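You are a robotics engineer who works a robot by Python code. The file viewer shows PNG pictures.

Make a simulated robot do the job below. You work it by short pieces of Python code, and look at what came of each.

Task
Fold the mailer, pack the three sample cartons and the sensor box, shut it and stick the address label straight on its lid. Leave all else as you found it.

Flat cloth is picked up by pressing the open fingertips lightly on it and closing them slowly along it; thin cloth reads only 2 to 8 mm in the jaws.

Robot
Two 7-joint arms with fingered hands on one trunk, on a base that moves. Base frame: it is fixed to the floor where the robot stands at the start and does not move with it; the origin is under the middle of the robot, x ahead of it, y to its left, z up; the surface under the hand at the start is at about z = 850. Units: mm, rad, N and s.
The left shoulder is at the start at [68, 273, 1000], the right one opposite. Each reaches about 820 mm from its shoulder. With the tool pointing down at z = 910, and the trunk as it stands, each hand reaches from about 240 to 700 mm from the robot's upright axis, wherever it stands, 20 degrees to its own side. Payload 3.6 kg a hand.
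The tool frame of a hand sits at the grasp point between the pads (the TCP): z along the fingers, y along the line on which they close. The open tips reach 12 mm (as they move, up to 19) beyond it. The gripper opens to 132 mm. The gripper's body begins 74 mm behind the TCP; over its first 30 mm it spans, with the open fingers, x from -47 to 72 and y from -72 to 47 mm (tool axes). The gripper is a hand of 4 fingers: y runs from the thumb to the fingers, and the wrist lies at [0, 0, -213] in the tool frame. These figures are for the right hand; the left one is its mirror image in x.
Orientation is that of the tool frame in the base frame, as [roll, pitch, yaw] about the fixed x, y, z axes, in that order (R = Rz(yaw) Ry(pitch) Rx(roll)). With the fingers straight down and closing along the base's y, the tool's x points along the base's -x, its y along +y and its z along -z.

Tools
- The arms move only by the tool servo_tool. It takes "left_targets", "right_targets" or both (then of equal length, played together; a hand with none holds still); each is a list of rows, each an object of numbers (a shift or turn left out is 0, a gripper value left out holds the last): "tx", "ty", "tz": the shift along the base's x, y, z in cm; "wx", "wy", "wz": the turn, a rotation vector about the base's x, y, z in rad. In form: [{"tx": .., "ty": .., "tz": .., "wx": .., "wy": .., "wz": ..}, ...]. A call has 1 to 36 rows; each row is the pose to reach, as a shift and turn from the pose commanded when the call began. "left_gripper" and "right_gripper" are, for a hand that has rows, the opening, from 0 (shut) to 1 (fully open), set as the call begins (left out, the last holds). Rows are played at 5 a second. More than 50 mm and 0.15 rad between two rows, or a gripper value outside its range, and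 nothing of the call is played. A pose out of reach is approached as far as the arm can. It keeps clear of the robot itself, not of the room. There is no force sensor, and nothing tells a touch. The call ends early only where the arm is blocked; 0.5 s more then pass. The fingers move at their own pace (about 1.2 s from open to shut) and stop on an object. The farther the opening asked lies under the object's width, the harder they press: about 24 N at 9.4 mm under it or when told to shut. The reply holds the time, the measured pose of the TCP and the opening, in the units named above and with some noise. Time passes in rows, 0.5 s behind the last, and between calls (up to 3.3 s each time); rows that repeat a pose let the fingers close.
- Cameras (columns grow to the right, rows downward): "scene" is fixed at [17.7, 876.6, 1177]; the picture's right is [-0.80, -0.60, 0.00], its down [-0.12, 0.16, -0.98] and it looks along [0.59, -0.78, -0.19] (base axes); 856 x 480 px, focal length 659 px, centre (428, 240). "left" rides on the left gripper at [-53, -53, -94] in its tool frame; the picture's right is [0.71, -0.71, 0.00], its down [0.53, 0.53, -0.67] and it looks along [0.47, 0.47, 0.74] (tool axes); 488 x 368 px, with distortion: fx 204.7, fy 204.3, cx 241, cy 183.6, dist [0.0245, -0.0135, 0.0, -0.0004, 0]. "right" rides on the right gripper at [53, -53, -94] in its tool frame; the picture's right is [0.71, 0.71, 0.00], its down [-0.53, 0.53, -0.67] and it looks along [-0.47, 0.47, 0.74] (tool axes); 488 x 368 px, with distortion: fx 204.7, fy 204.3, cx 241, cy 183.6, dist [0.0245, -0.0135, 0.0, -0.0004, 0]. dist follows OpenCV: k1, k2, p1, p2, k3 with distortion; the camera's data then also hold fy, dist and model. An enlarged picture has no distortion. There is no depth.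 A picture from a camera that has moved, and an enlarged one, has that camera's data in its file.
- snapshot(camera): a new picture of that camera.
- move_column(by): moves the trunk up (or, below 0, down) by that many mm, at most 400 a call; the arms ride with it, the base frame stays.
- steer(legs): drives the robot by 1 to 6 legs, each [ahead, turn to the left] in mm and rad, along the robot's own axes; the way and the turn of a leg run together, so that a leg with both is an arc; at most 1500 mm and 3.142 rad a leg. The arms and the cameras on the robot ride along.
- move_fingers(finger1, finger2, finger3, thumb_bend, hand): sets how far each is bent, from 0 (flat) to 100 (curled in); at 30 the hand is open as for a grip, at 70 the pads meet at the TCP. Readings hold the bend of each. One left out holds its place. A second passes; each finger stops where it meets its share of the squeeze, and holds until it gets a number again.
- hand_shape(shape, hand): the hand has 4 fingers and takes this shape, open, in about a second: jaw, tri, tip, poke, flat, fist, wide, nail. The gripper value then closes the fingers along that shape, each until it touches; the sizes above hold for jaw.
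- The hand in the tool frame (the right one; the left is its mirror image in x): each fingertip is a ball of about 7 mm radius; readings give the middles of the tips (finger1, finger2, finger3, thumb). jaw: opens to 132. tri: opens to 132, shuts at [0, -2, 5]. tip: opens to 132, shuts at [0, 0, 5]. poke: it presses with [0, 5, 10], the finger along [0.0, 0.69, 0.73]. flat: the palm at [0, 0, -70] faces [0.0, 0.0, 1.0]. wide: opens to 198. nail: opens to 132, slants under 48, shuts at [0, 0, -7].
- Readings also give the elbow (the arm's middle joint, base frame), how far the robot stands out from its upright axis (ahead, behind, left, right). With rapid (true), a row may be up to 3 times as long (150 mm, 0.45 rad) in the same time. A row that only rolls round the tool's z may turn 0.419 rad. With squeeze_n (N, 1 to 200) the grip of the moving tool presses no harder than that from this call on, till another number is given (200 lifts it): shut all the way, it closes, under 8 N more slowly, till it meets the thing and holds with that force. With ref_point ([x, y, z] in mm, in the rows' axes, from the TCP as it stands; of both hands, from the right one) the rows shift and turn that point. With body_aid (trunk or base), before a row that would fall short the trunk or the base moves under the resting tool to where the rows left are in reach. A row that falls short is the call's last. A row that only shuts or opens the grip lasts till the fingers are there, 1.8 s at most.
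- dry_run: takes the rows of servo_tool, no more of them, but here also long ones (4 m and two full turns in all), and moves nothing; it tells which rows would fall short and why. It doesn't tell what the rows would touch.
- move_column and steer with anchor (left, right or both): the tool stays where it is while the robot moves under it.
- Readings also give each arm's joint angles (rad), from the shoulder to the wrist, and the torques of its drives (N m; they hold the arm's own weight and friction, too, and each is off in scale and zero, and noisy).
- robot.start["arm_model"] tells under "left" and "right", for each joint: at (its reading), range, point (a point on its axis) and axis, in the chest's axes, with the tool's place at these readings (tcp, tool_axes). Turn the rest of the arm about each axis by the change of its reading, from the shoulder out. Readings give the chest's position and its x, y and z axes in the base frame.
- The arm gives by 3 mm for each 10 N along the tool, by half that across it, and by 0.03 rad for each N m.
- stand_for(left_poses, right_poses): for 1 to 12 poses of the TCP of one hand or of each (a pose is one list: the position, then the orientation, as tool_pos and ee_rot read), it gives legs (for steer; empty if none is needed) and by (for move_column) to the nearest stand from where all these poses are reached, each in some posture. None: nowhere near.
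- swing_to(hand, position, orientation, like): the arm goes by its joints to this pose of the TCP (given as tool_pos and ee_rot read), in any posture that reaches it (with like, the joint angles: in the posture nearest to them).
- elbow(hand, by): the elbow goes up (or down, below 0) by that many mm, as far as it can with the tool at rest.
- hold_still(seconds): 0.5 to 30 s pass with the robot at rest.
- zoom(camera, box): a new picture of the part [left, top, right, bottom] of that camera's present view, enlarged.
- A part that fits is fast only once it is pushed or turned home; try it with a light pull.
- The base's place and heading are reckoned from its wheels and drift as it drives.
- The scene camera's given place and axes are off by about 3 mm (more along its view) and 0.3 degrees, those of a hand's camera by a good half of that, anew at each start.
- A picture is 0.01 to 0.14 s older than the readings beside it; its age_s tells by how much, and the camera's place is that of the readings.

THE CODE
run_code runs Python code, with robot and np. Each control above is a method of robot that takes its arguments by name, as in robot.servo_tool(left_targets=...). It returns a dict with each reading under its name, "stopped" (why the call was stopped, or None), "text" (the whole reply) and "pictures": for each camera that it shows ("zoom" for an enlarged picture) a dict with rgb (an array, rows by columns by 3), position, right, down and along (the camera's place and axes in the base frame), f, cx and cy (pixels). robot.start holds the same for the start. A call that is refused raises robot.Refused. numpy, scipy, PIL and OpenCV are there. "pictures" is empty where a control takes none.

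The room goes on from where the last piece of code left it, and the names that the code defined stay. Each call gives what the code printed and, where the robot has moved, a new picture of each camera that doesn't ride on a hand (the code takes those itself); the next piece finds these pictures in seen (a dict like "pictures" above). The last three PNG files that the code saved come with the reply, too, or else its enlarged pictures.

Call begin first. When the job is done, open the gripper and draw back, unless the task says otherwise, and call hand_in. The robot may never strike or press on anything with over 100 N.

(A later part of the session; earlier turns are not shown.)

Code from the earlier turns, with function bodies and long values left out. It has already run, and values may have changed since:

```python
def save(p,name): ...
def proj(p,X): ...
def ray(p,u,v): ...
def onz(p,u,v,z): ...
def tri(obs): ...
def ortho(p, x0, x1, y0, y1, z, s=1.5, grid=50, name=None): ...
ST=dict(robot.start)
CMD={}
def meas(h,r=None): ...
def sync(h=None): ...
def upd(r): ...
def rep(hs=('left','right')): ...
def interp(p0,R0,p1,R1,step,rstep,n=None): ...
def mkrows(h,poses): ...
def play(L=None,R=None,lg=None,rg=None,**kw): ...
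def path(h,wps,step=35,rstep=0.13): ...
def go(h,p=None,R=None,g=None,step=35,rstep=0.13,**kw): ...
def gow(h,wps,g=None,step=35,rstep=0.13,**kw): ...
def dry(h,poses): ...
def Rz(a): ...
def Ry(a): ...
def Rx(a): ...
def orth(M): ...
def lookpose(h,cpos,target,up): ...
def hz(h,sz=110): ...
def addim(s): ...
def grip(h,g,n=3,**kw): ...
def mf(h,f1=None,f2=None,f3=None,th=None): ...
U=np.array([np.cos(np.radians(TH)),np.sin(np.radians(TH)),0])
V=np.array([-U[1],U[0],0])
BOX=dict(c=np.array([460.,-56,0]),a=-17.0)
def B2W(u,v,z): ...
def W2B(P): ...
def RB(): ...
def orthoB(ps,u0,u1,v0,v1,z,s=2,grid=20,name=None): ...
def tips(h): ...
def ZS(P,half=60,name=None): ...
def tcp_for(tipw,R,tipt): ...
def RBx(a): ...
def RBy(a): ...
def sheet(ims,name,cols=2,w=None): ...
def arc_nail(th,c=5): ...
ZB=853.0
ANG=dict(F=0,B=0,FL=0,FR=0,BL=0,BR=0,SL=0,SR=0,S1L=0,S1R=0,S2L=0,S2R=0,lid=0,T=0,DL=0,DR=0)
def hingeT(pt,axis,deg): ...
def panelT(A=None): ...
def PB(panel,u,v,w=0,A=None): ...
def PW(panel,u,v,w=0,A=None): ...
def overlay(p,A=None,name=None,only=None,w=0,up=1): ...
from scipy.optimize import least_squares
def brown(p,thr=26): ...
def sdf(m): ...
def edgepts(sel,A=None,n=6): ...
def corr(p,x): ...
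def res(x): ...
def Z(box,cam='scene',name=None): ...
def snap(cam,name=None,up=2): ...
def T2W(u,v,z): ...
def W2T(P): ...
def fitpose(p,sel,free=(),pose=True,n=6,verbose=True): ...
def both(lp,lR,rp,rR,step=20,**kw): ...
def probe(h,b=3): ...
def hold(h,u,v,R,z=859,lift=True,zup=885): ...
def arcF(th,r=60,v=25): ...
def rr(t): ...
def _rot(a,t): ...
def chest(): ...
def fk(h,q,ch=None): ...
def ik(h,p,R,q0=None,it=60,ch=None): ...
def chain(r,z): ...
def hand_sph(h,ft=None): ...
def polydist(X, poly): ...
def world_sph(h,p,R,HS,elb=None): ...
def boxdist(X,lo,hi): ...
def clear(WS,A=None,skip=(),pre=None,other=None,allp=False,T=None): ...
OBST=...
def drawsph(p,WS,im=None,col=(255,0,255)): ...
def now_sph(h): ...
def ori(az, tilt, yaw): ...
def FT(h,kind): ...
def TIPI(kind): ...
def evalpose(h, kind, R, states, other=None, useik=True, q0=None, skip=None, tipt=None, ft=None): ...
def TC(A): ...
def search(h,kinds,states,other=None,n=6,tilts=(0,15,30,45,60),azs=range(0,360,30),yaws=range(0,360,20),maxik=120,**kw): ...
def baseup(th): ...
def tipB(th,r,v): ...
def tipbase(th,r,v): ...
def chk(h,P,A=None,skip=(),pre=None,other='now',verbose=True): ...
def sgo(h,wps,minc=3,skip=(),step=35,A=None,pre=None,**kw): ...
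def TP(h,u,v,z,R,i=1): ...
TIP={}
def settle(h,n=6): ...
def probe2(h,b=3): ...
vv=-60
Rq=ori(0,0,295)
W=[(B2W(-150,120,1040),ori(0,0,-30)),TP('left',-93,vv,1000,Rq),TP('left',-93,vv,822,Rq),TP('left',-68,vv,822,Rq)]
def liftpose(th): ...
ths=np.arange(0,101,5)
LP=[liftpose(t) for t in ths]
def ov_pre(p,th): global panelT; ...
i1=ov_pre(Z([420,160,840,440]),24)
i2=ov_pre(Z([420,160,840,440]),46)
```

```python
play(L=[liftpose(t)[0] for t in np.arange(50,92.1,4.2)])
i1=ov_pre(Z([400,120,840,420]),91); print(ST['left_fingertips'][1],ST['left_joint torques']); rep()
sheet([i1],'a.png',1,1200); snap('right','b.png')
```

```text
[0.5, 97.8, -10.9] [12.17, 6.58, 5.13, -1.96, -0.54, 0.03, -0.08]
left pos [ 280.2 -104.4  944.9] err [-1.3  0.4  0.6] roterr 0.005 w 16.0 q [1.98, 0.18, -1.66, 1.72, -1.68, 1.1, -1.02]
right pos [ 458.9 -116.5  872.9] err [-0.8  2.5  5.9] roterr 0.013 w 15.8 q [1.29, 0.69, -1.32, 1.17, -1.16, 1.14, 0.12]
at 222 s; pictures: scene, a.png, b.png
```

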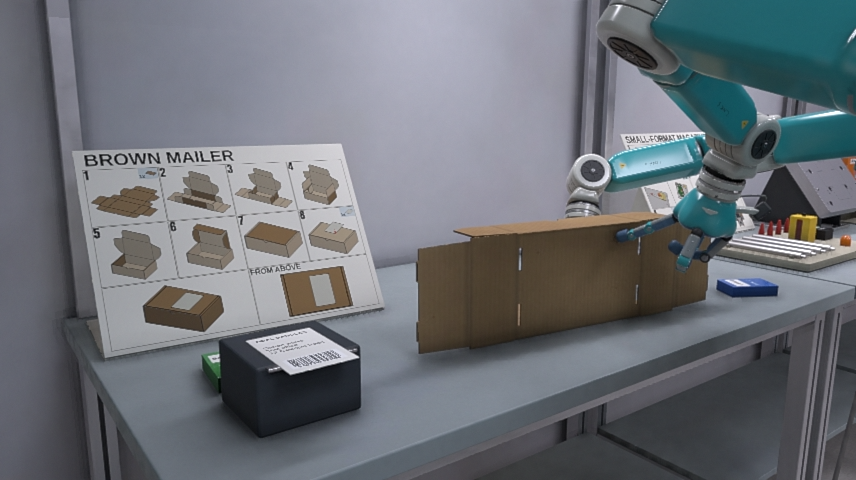

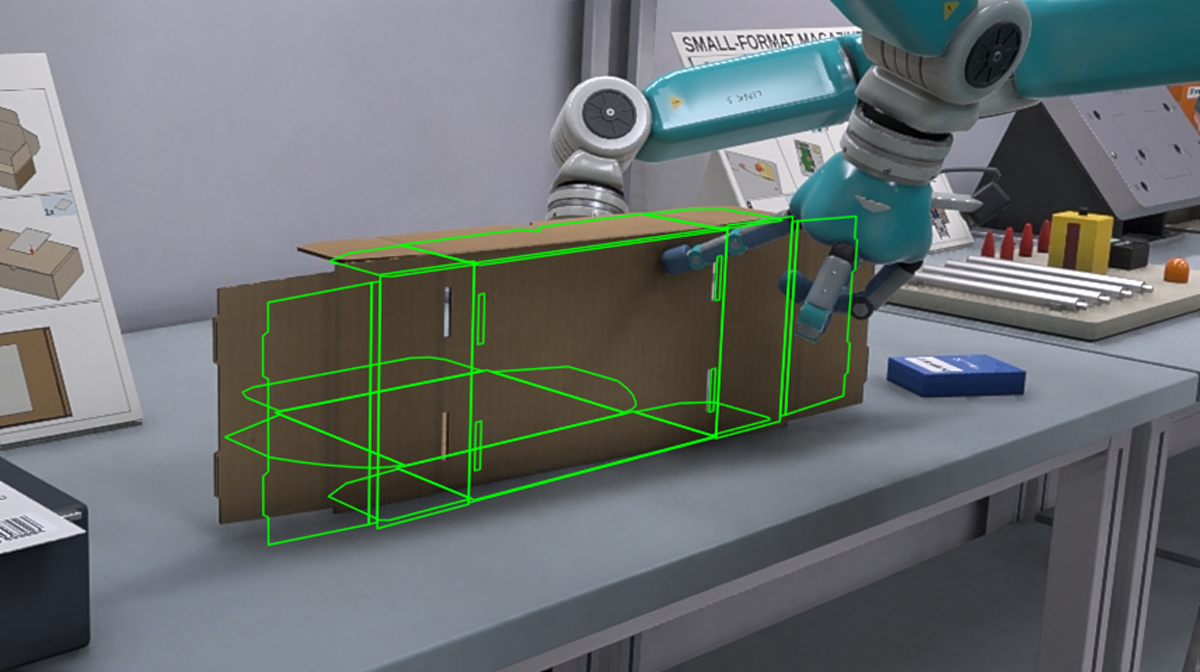

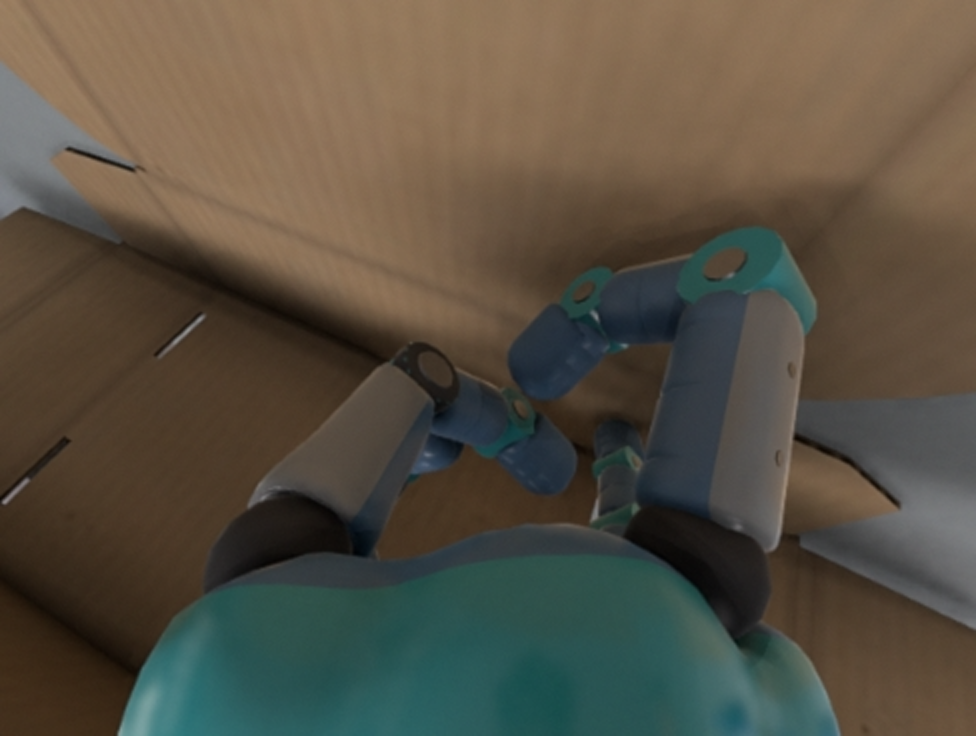

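```python
play(L=[liftpose(t)[0] for t in (94,97,97)])
i0=Z([400,120,840,420])
play(L=[liftpose(t)[0] for t in np.arange(92,40,-5)])
go('left',np.array(CMD['left'][0])-U*30)
pz=Z([400,140,840,440])
sheet([i0,pz],'a.png')
```

```text
at 228 s; pictures: scene, a.png
```

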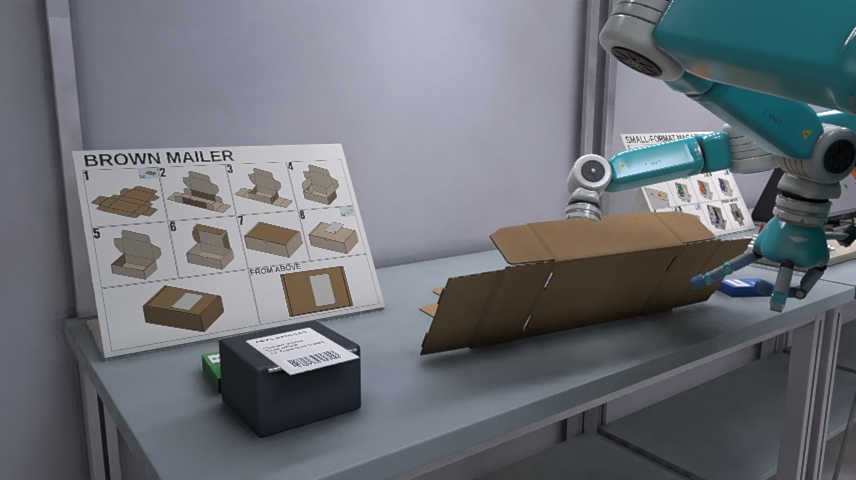

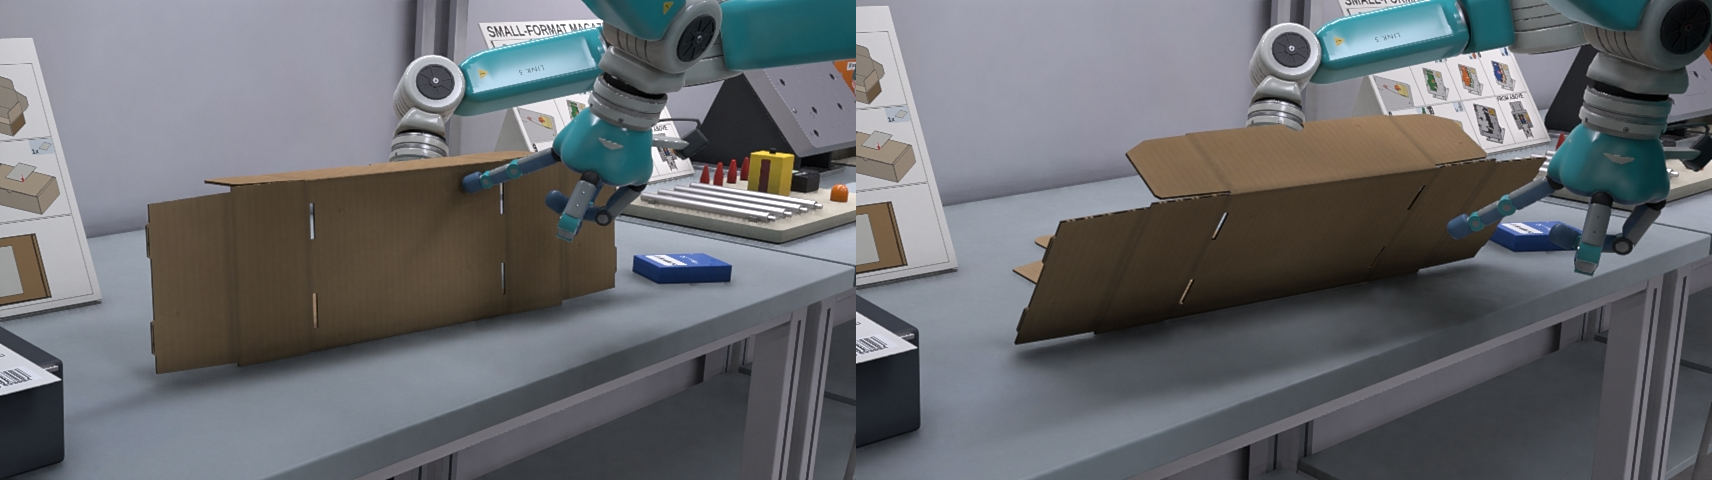

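```python
def fitpts(obs,free=(),pose=True,tipped=False,prior=None):
    # obs: (picture, panel, u, v, w, px, py)
    c0=BOX['c'].copy(); a0=BOX['a']; A0={k:ANG[k] for k in free}
    def res(x):
        BOX['c']=c0+np.array([x[0],x[1],0])*pose; BOX['a']=a0+x[2]*pose
        for i,k in enumerate(free): ANG[k]=A0[k]+x[3+i]
        T=panelT(); pre=baseup(ANG['B'])[1] if tipped else np.eye(4); r=[]
        for p,k,u,v,w,px,py in obs:
            q=pre@T[k]@np.array([u,v,w,1.]); X=B2W(q[0],q[1],q[2]+ZB); d=(X-p['position'])@p['along']
            r+=list((proj(p,X)-[px,py])*d/p['f'])
        return np.r_[r,x/200]
    s=least_squares(lambda y:res(y-100),np.zeros(3+len(free))+100,diff_step=1e-4); r=res(s.x-100)
    print('box',W2T(BOX['c'])[:2],'a %.2f'%BOX['a'],{k:round(float(ANG[k]),1) for k in free},'res mm',np.round(r[:2*len(obs)],1).tolist())
ANG['B']=62
fitpts([(pz,'S2L',-70.5,275,-3,202,221),(pz,'S2L',70.5,275,-3,160,344),(pz,'S2R',-70.5,-275,-3,690,158),(pz,'S2R',70.5,-275,-3,620,256),(pz,'F',-150.7,117.5,-3,328,133),(pz,'FL',-133,189.5,-3,270,155)],free=('B','F'),tipped=True)
sheet([ov_pre(pz,ANG['B'])],'a.png',1,1200)
A,pre=baseup(ANG['B'])
p,R=CMD['right']
W=[(p+[0,0,20],R),(p+[0,0,40]-V*60,R),(B2W(120,-330,1010),ori(-90,20,90))]
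sgo('right',W,minc=-8,skip=[('f1d','*')],A=A,pre=pre,step=25)
```

```text
box [-132.6   16.4] a -25.41 {'B': 59.6, 'F': 90.3} res mm [1.3, -0.9, -0.4, -0.7, 0.3, -0.1, -1.0, 2.5, 1.2, 0.7, -1.5, -0.8]
  chk right (25.9, 'f1m', 'B', 0) of 14 q [1.33, 1.75, -1.32, 2.14, -1.2, 1.08, 1.06]
at 231 s; pictures: scene, a.png
```

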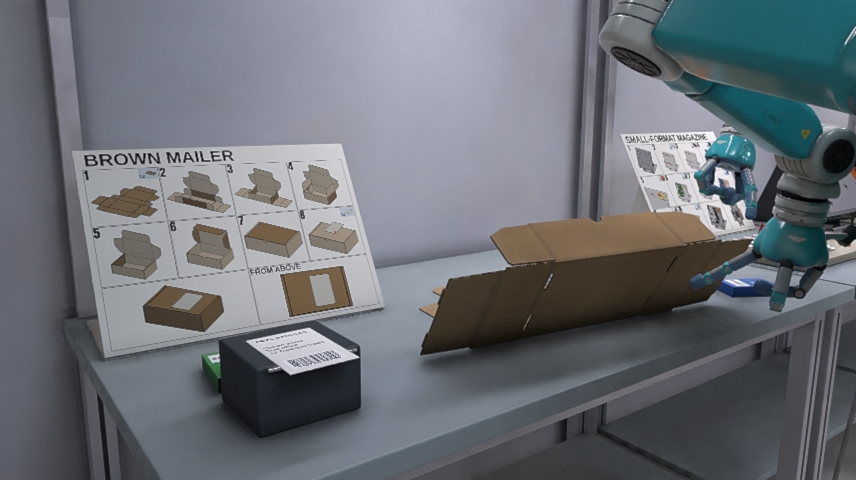

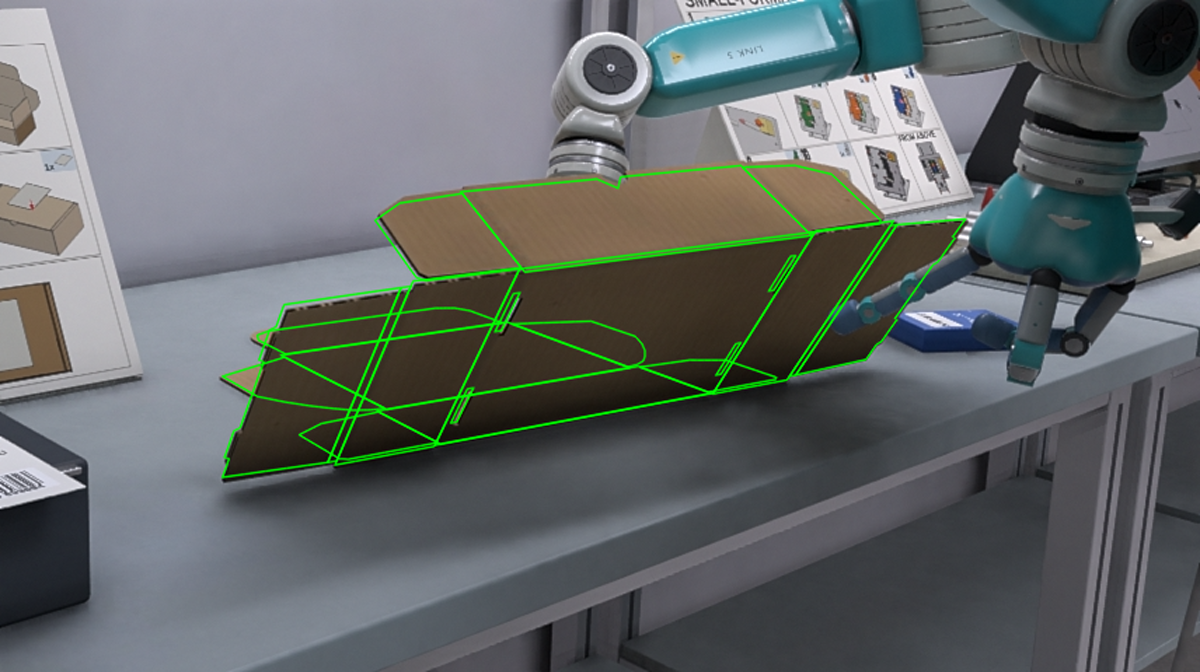

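```python
def tipback(b):
    pre=hingeT([76.5,0,-1.5],[0,1,0],b); q=pre@panelT()['F']@np.array([-150.7,40,0,1]); return np.array([q[0],q[1],q[2]+ZB]),pre
Rq=ori(90,35,0)
e,pre=tipback(ANG['B']); print(e)
p,R=CMD['left']
W=[(p-U*20+[0,0,40],R),(B2W(-90,20,1075),ori(0,0,330)),TP('left',e[0]+22,40,e[2]+45,Rq),TP('left',e[0]+16,40,e[2]-16,Rq)]
print(dry('left',W))
sgo('left',W,minc=2,pre=pre)
P=[];pr_=[]
for b in np.arange(ANG['B'],4,-3):
    e,pre=tipback(b); P.append(TP('left',e[0]+9,40,e[2]-16,Rq)); pr_.append(pre)
print(chk('left',P,None,[('f1d','F'),('f1m','F')],pr_))
play(L=P[:8]); i1=Z([400,140,840,440])
play(L=P[8:]); i2=Z([400,140,840,440]); sheet([i1,i2],'a.png')
```

```text
[  64.1   40.  1019.4]
every row is in reach
left fingertips at the last pose, as now bent (base frame): [[413.0, -73.0, 1072.0], [428.0, 2.0, 1004.0], [379.0, -56.0, 1072.0], [406.0, -44.0, 1064.0]]
  chk left (7.0, 'f1m', 'F', 17) of 18 q [1.71, 0.41, -1.37, 1.13, -0.88, 1.22, -1.06]
  chk left (20.8, 'f1p', 'F', 0) of 19 q [1.62, 0.71, -1.53, 1.89, -1.08, 0.82, -0.75]
(20.8, 'f1p', 'F', 0)
at 240 s; pictures: scene, a.png
```

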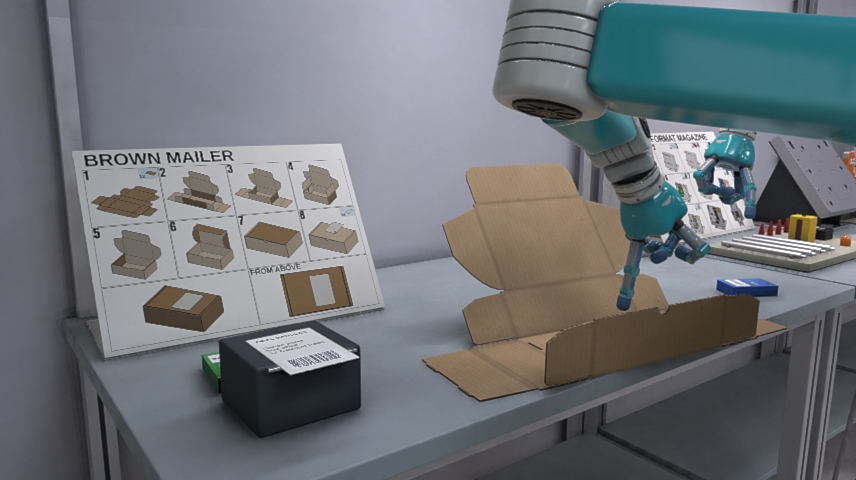

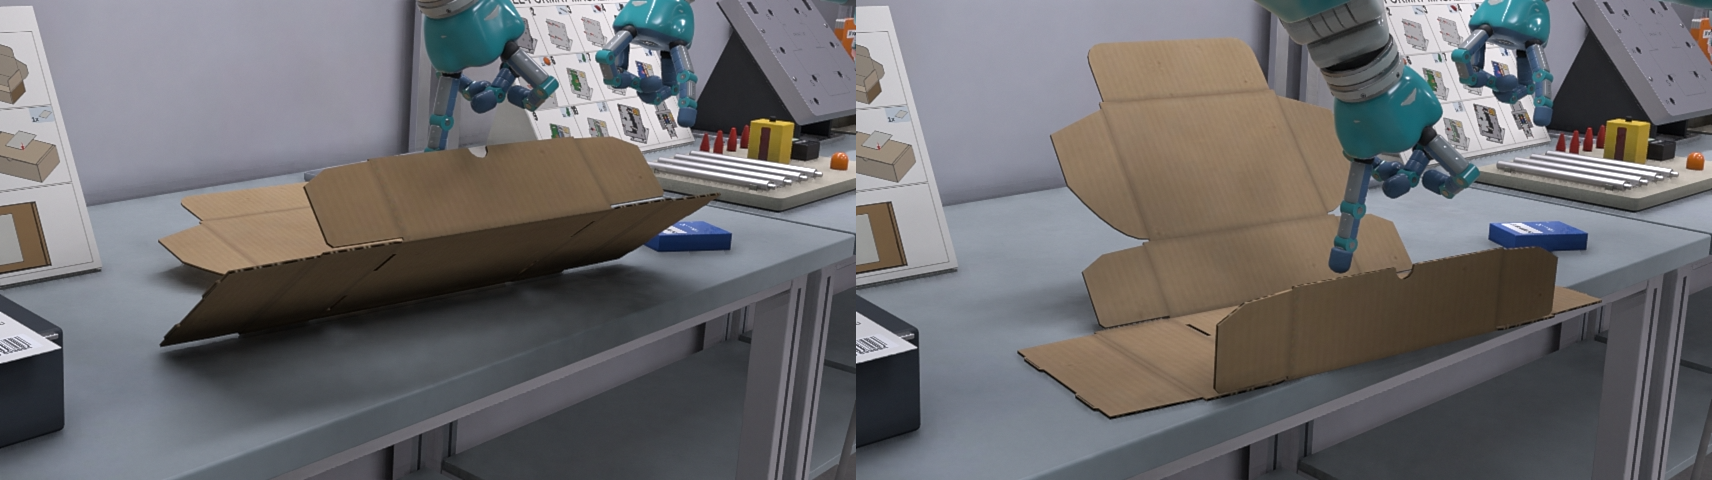

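```python
go('left',np.array(CMD['left'][0])+[0,0,50]); go('left',B2W(-60,250,1040),ori(90,20,20))
pz=Z([390,140,830,420])
SEL2={'T':[0,1,2,3,4,5,6,7],'DL':[2,3,4,5,6,7],'BL':[2,3,4],'S2L':[0,1,3,5,7,9,10],'SL':[0],'DR':[5,6,7],'BR':[3,4],'S2R':[0,1]}
fitpose(pz,SEL2,free=('B',)); fitpose(pz,SEL2,free=('B','lid','T'));  fitpose(pz,{'FR':[2,3,4],'F':[5]},free=('F',),pose=False)
sheet([overlay(pz)],'a.png',1,1300)
```

```text
box [-134.9   18.8] a -24.85 {'B': np.float64(52.8)} res 0.53
box [-135.1   19.1] a -24.87 {'B': np.float64(54.1), 'lid': np.float64(-2.5), 'T': np.float64(3.6)} res 0.52
box [-135.1   19.1] a -24.87 {'F': np.float64(90.0)} res 1.81
at 244 s; pictures: scene, a.png
```

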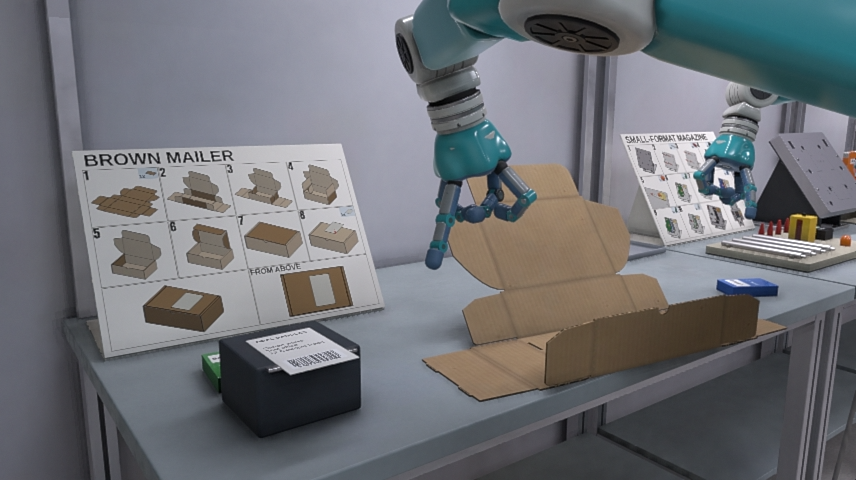

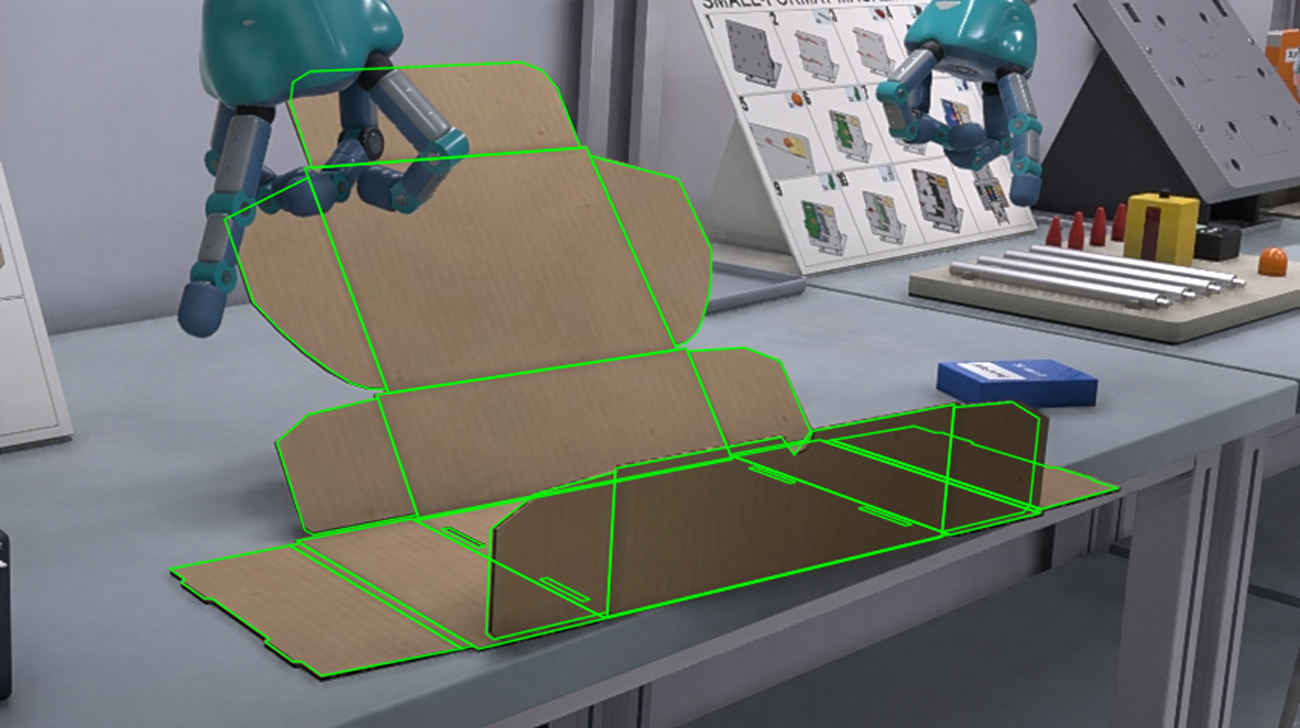

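```python
ANG['F']=89; ANG['T']=0; ANG['lid']=0
def rB(t): return 66-9*np.radians(t-50)
for v in (-95,-60,-30):
    st=[(tipB(t,rB(t),v),{'B':max(t,53)},None) for t in (48,140,75,100)]
    print('push',v); o=search('right',['f2','f230','th'],st,tilts=(20,30,40,50,60,70),azs=(-30,-45,-60,-75,-90,-110),yaws=range(0,360,12),n=4,maxik=60)
```

```text
push -95
136 clear, 57 reachable
(9.9, 'f2', -75, 70, 120, ('f1m', 'B', 2), [0.95, 0.74, -0.96, 1.08, -0.68, 0.93, -0.22])
(9.5, 'f2', -60, 40, 120, ('f1m', 'lid', 0), [1.26, 0.6, -1.23, 0.86, -1.0, 1.17, 0.19])
(9.4, 'f2', -75, 50, 108, ('f1m', 'B', 2), [1.12, 0.78, -1.17, 1.13, -0.94, 0.89, 0.3])
(9.1, 'f2', -75, 60, 120, ('f1m', 'B', 2), [1.04, 0.77, -1.06, 1.14, -0.82, 0.89, -0.03])
push -60
82 clear, 43 reachable
(9.9, 'f2', -75, 70, 120, ('f1m', 'B', 2), [0.99, 0.64, -0.94, 0.98, -0.73, 0.93, -0.19])
(9.4, 'f2', -75, 50, 108, ('f1m', 'B', 2), [1.15, 0.68, -1.16, 1.03, -0.97, 0.91, 0.32])
(9.1, 'f2', -75, 60, 120, ('f1m', 'B', 2), [1.08, 0.67, -1.05, 1.04, -0.87, 0.89, -0.01])
(7.2, 'f230', -45, 40, 108, ('f1m', 'lid', 0), [1.32, 0.42, -1.28, 0.51, -0.94, 1.41, 0.32])
push -30
51 clear, 22 reachable
(9.9, 'f2', -75, 70, 120, ('f1m', 'B', 2), [1.03, 0.54, -0.92, 0.88, -0.77, 0.94, -0.19])
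(6.2, 'f230', -60, 50, 108, ('f0p', 'table', 1), [1.22, 0.51, -1.18, 0.73, -0.87, 1.17, 0.28])
(5.6, 'f230', -60, 40, 84, ('f1m', 'lid', 2), [1.25, 0.59, -1.27, 0.89, -0.99, 1.12, 0.83])
(4.5, 'f2', -75, 50, 108, ('fore', 'DR', 0), [1.19, 0.58, -1.14, 0.91, -1.0, 0.93, 0.31])
at 244 s; pictures: none, as the robot has not moved
```

```python
OBST+= [('blue',[-150,-440,850],[-55,-330,880]),('tray',[172,-590,850],[410,-265,890])]
for v in (-30,0,25):
    st=[(tipB(t,rB(t),v),{'B':max(t,53)},None) for t in (48,140,75,100)]+[(tipB(46,66,v-dv),None,None) for dv in (60,120,200)]
    print('push',v); o=search('right',['f2'],st,tilts=(50,57,64,71,78),azs=(-60,-68,-75,-82,-90,-100),yaws=range(84,160,6),n=3,maxik=100)
for vc,r in ((235,55),(240,62)):
  for yaw in (0,90,180,270):
    st=[((0,vc,861),{'B':t},None) for t in (140,125,110,90)]
    print(vc,r,yaw,evalpose('left','jaw%d'%r,ori(0,0,yaw),st,skip=[('f0d','*'),('f1d','*'),('f2d','*'),('f3d','*')],tipt=np.array([0,0,5.]))[0])
```

```text
push -30
57 clear, 45 reachable
(10.0, 'f2', -75, 71, 120, ('f1m', 'B', 2), [1.03, 0.54, -0.91, 0.87, -0.76, 0.95, -0.21])
(9.3, 'f2', -82, 78, 114, ('f1m', 'B', 2), [0.88, 0.57, -0.79, 1.03, -0.77, 0.81, -0.23])
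(8.2, 'f2', -75, 78, 120, ('f0p', 'table', 1), [0.98, 0.5, -0.84, 0.8, -0.68, 1.01, -0.33])
push 0
45 clear, 29 reachable
(6.5, 'f2', -82, 78, 114, ('fore', 'DR', 0), [0.93, 0.48, -0.77, 0.92, -0.81, 0.82, -0.23])
(1.4, 'f2', -90, 78, 102, ('wrist', 'DR', 0), [0.83, 0.54, -0.74, 1.12, -0.92, 0.63, -0.03])
(0.6, 'f2', -82, 78, 120, ('fore', 'DR', 0), [0.92, 0.5, -0.76, 0.97, -0.84, 0.8, -0.29])
push 25
43 clear, 17 reachable
(-6.3, 'f2', -82, 78, 108, ('fore', 'DR', 0), [0.98, 0.39, -0.75, 0.76, -0.8, 0.86, -0.2])
(-7.4, 'f2', -90, 78, 102, ('fore', 'DR', 0), [0.86, 0.47, -0.73, 1.04, -0.96, 0.63, -0.03])
(-8.3, 'f2', -82, 78, 114, ('fore', 'DR', 0), [0.97, 0.4, -0.75, 0.82, -0.83, 0.84, -0.25])
235 55 0 (-1.9, 'cam', 'DL', 3)
235 55 90 (14.2, 'palm', 'DL', 1)
235 55 180 (14.2, 'palm', 'DL', 1)
235 55 270 (-18.5, 'cam', 'DL', 0)
240 62 0 (0.7, 'cam', 'DL', 3)
240 62 90 (16.1, 'f1m', 'S2L', 3)
240 62 180 (16.1, 'f0m', 'S2L', 3)
240 62 270 (-15.7, 'cam', 'DL', 0)
at 244 s; pictures: none, as the robot has not moved
```

```python
ALLT=[('f0d','*'),('f1d','*'),('f2d','*'),('f3d','*')]
upd(robot.hand_shape(shape='jaw',hand='left'))
Rl=ori(0,0,90)
sgo('left',[(B2W(0,240,1000),ori(0,0,50)),(B2W(0,238,890),Rl)],lg=0.76)
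for z in (868,863,859,855):
    go('left',B2W(0,238,z),step=8); print(z,ST['left_tool_pos'],tips('left')[:,2],ST['left_joint torques'])
mf('right',f2=3); TIP['right']=settle('right')[1]; print(ST['right_fingertips'])
Rr=ori(-75,71,120); vv=-30
t0_=tipB(46,66,vv)
W=[TP('right',t0_[0]+10,-260,980,ori(-80,45,110)),TP('right',t0_[0],-230,t0_[2]+5,Rr),TP('right',*t0_,Rr)]
print(dry('right',W)); chk('right',path('right',W))
```

```text
chk left (22.2, 'f3d', 'S2L', 10) of 11 q [1.67, 0.82, -1.87, 1.49, -1.29, 1.08, 0.44]
868 [434.1, 217.5, 868.5] [863.8 863.2 862.  862.9] [14.75, 4.77, 5.27, -1.67, -0.05, -0.06, -0.04]
863 [433.7, 215.6, 865.2] [860.4 859.9 858.8 859.6] [13.46, 3.88, 5.0, -1.58, 0.0, 0.03, -0.11]
859 [433.8, 215.3, 864.7] [859.9 859.4 859.9 859.1] [9.16, 2.77, 3.1, 0.27, 0.15, -0.45, -0.04]
855 [435.0, 215.8, 864.1] [859.1 859.  859.5 859.1] [7.18, 1.04, 2.0, -0.26, 0.17, -0.4, -0.01]
[[19.0, 0.0, -27.1], [-0.5, 95.9, -10.3], [-19.7, 1.0, -27.4], [0.1, 22.8, -32.8]]
every row is in reach
right fingertips at the last pose, as now bent (base frame): [[533.0, -110.0, 904.0], [439.0, -80.0, 893.0], [525.0, -97.0, 939.0], [506.0, -107.0, 918.0]]
  chk right (7.6, 'f1d', 'BR', 10) of 15 q [1.08, 0.58, -1.09, 0.87, -0.55, 0.9, -0.29]
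at 252 s; pictures: scene
```

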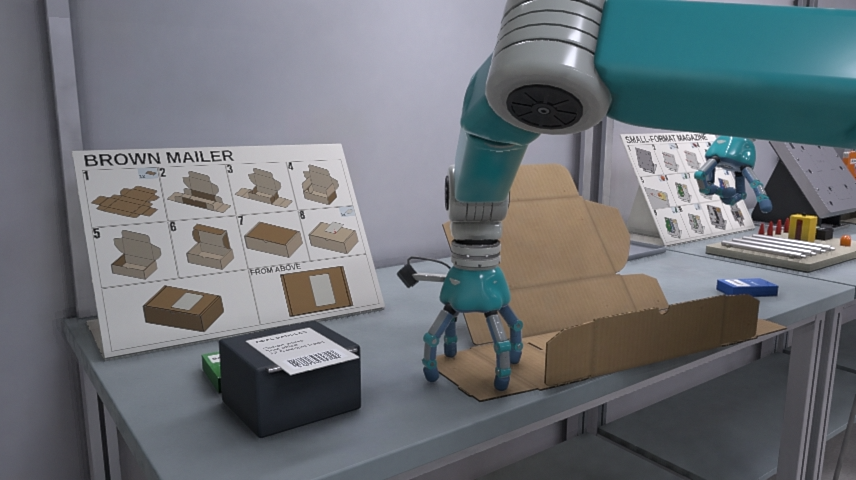

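```python
sgo('right',W,step=25); rep(['right']); print(ST['right_elbow'])
i1=overlay(Z([390,100,830,420]))
def pushB(t): return TP('right',*tipB(t,rB(t),vv),Rr)
play(R=[pushB(t) for t in np.arange(50,100.1,5)])
print(W2B(tips('right'))[1],np.array(tipB(100,rB(100),vv)),ST['right_fingertips'][1],ST['right_joint torques'])
i2=overlay(Z([390,100,830,420]),{'B':98}); sheet([i1,i2],'a.png')
```

```text
chk right (7.6, 'f1d', 'BR', 13) of 20 q [1.08, 0.58, -1.09, 0.87, -0.56, 0.9, -0.29]
right pos [534.4 -79.1 914.3] err [ 0.2 -0.2  1.9] roterr 0.003 w 15.6 q [1.07, 0.58, -1.06, 0.88, -0.59, 0.91, -0.27]
[238.5, -378.4, 1051.8]
[ 77.5 -30.6 911.8] [ 75.3 -30.  910.3] [0.1, 93.5, -9.5] [15.93, 3.92, 5.76, 2.96, 0.23, 0.38, -0.02]
at 259 s; pictures: scene, a.png
```

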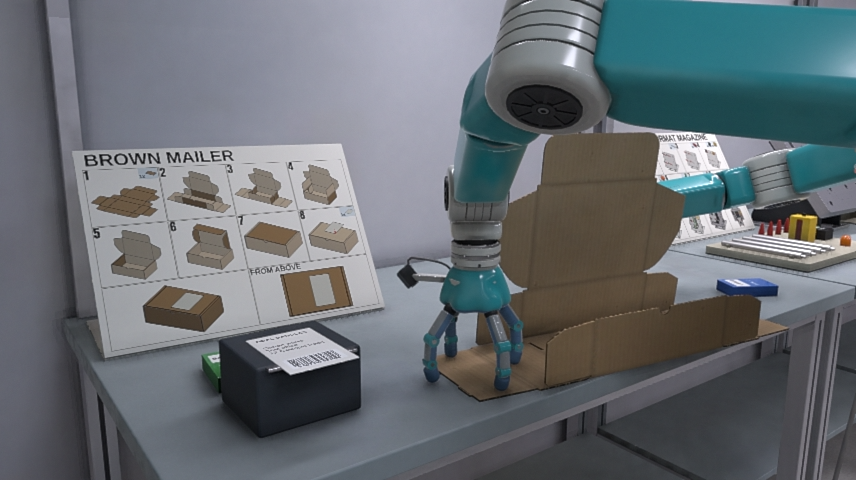

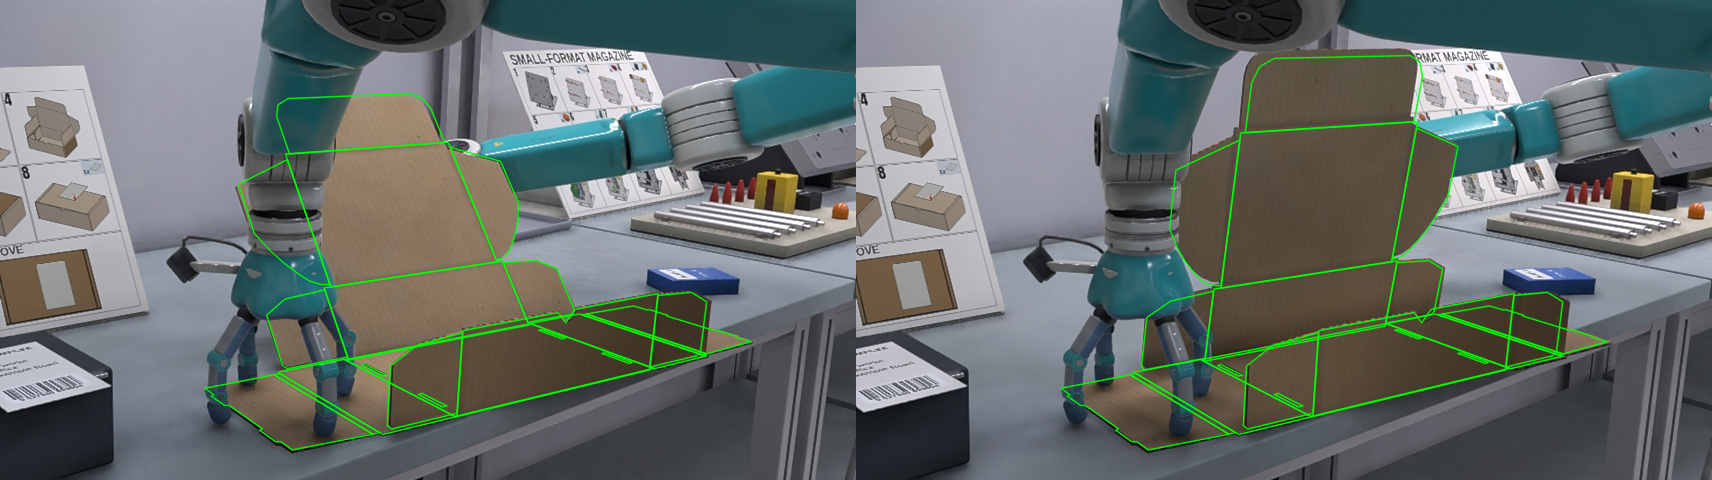

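```python
print([clear(now_sph('left'),{'B':t},ALLT+[('f','S'+k) for k in('L','1L','2L')]) for t in (110,125,140)])
play(R=[pushB(t) for t in np.arange(104,140.1,4)])
print(W2B(tips('right'))[1],np.array(tipB(140,rB(140),vv)),ST['right_fingertips'][1],ST['right_joint torques'])
pz=Z([400,120,856,430]); ANG['B']=133
fitpose(pz,{'T':[0,1,2,3,4,5,6,7],'DR':[5,6,7],'S2L':[9,10],'SL':[0],'S2R':[0,1],'FR':[2,3]},free=('B',))
sheet([overlay(pz)],'a.png',1,1300)
```

```text
[(np.float64(18.4593983112768), np.str_('f3m'), 'table'), (np.float64(15.70787999953334), np.str_('palm'), 'DL'), (np.float64(16.159561520720306), np.str_('f2p'), 'DL')]
[ 40.2 -32.7 896.1] [ 42.6 -30.  891.7] [-0.4, 96.9, -10.7] [14.41, 3.47, 4.63, 2.18, -0.4, 0.26, -0.35]
box [-134.7    0.3] a -24.48 {'B': np.float64(332.7)} res 6.18
at 261 s; pictures: scene, a.png
```

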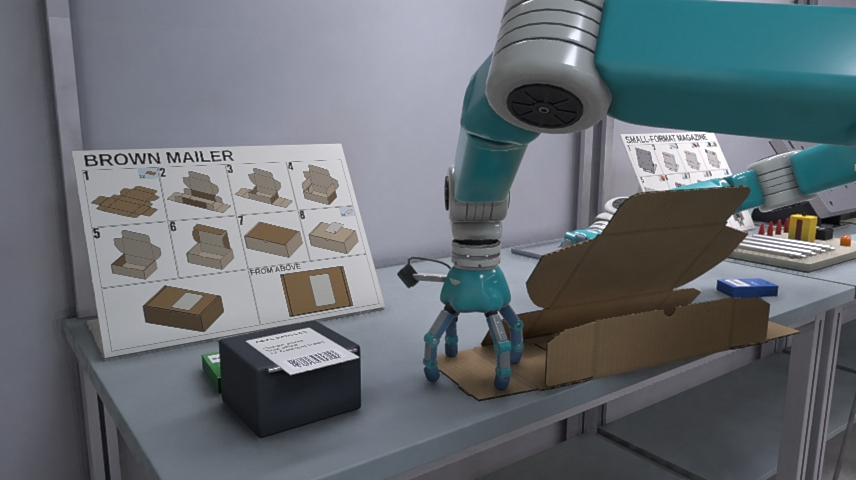

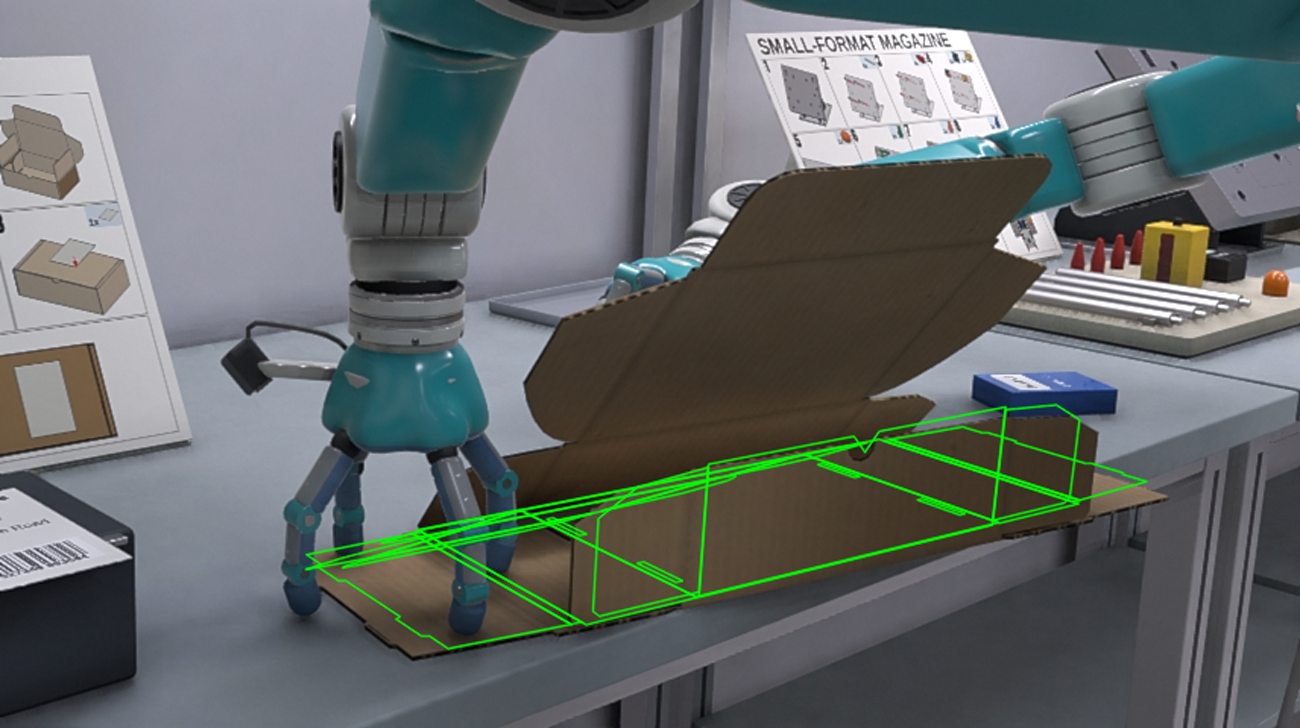

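```python
BOX['c']=T2W(-135.1,19.1,0); BOX['a']=-24.87; ANG['B']=125
def picks(p,L,W=1300):
    s=p['rgb'].shape[1]/W; return [(p,k,u,v,w,(x+.5)*s-.5,(y+.5)*s-.5) for k,u,v,w,x,y in L]
fitpts(picks(pz,[('S2L',-70.5,275,0,414,655),('S2R',-70.5,-275,0,1166,495),('FR',-133,-189.5,-3,1097,431),('lid',300,-109.5,0,995,245),('DR',270.5,-175,0,1046,266),('DL',270.5,175,0,562,319),('DL',216.5,175,0,526,381),('BR',133,-189.5,0,934,407)]),free=('B','lid'))
sheet([overlay(pz)],'a.png',1,1300)
```

```text
box [-143.    14.4] a -27.58 {'B': 127.5, 'lid': 0.4} res mm [0.1, -1.4, 0.5, 1.2, -0.5, 1.4, 0.3, -2.0, -1.2, 0.9, 1.2, 0.3, -0.7, 2.4, 0.4, -1.9]
at 261 s; pictures: a.png
```

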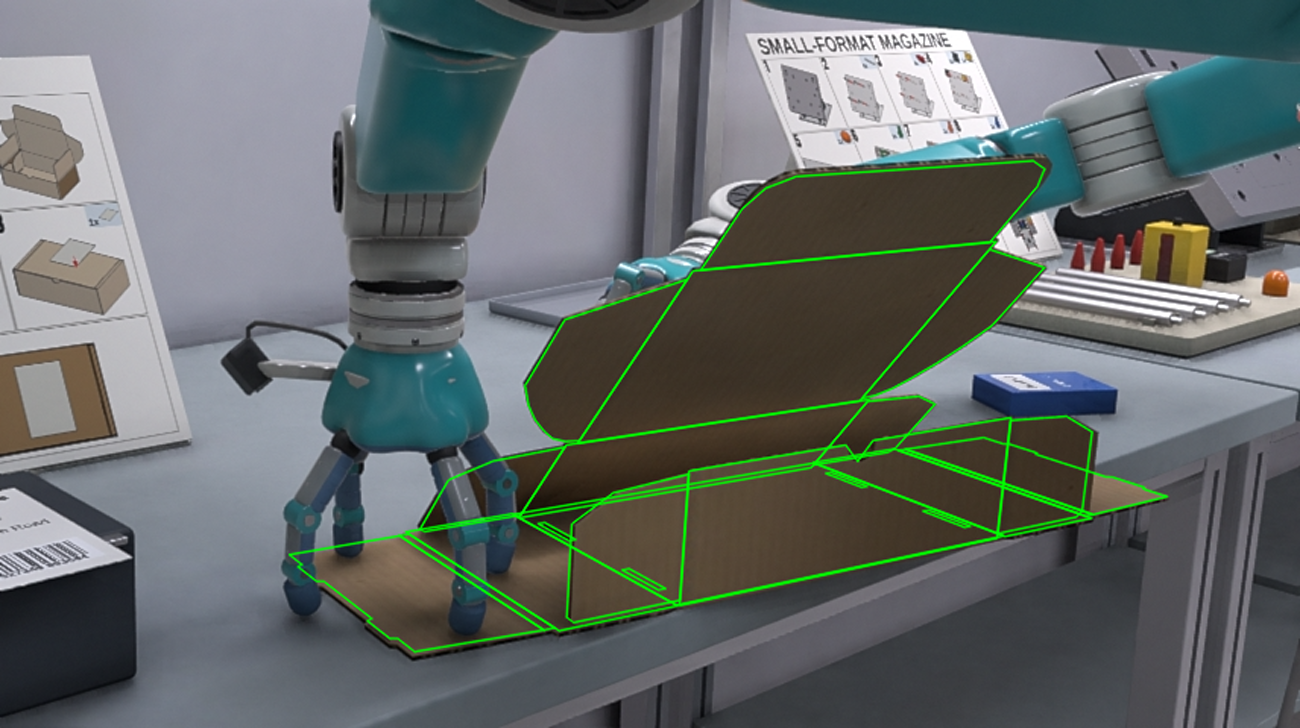

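```python
t=W2B(tips('right'))[1]; print(t,np.linalg.norm(t[[0,2]]-[76.5,851.5]))
p,R=CMD['right']; ub=RB().apply([1,0,0])
P_over=(p.copy(),R)
go('right',p+[0,0,-10]-ub*3,step=3)
print(W2B(tips('right'))[1],ST['right_fingertips'][1],ST['right_joint torques'])
pz=Z([400,120,856,430]); sheet([overlay(pz,{'B':137})],'a.png',1,1300)
```

```text
[ 48.6 -24.6 896.1] 52.61180131760481
[ 46.8 -21.4 890.2] [-0.4, 96.9, -10.7] [12.35, 2.6, 2.12, 2.05, -1.2, 0.62, -0.7]
at 263 s; pictures: scene, a.png
```

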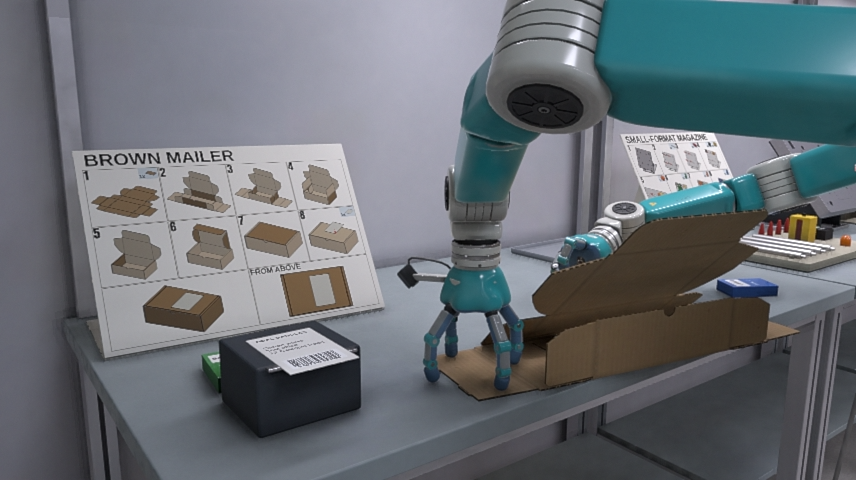

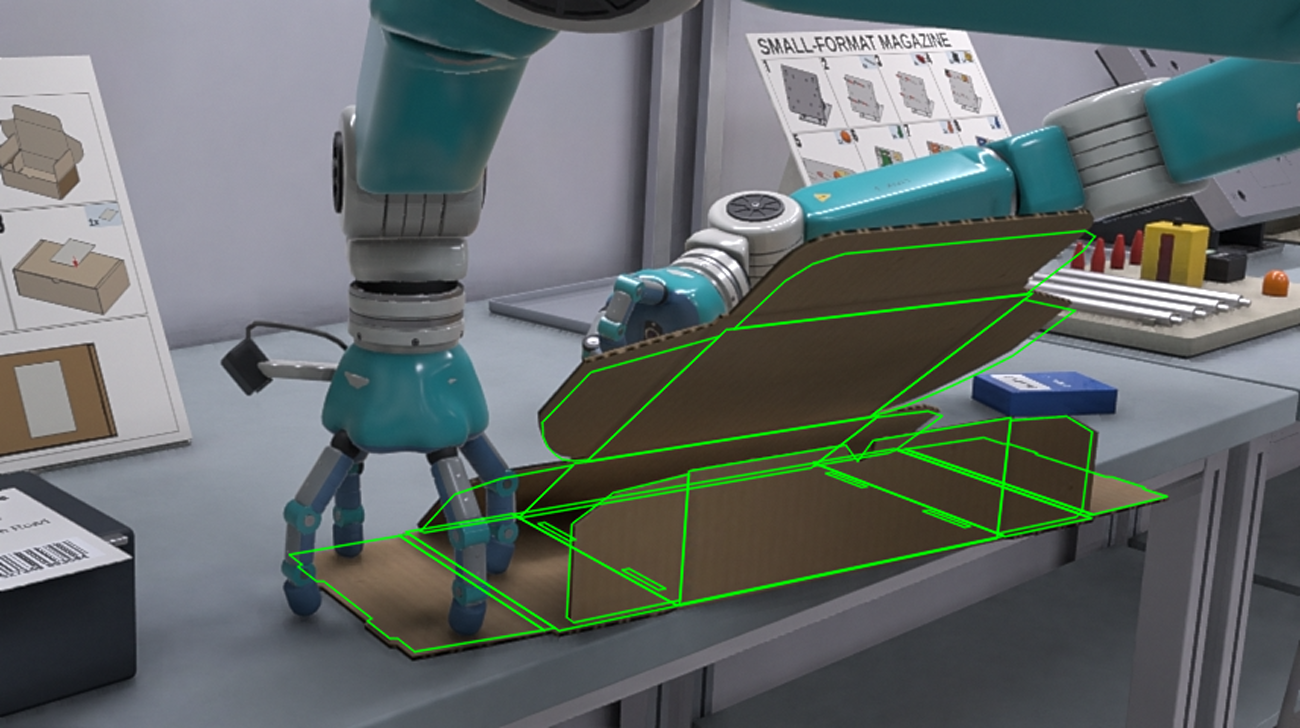

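```python
p,R=CMD['right']; go('right',p+[0,0,-3]-ub*1,step=3)
i1=overlay(Z([400,120,856,430]),{'B':137})
vv=-24
play(R=[TP('right',*tipB(t,np.interp(t,[60,140],[62,50]),vv),Rr) for t in np.arange(136,66,-6)])
pz=Z([400,100,856,410]); ANG['B']=86; ANG['lid']=0
i2=overlay(pz); sheet([i1,i2],'a.png',1,1300)
```

```text
at 266 s; pictures: scene, a.png
```

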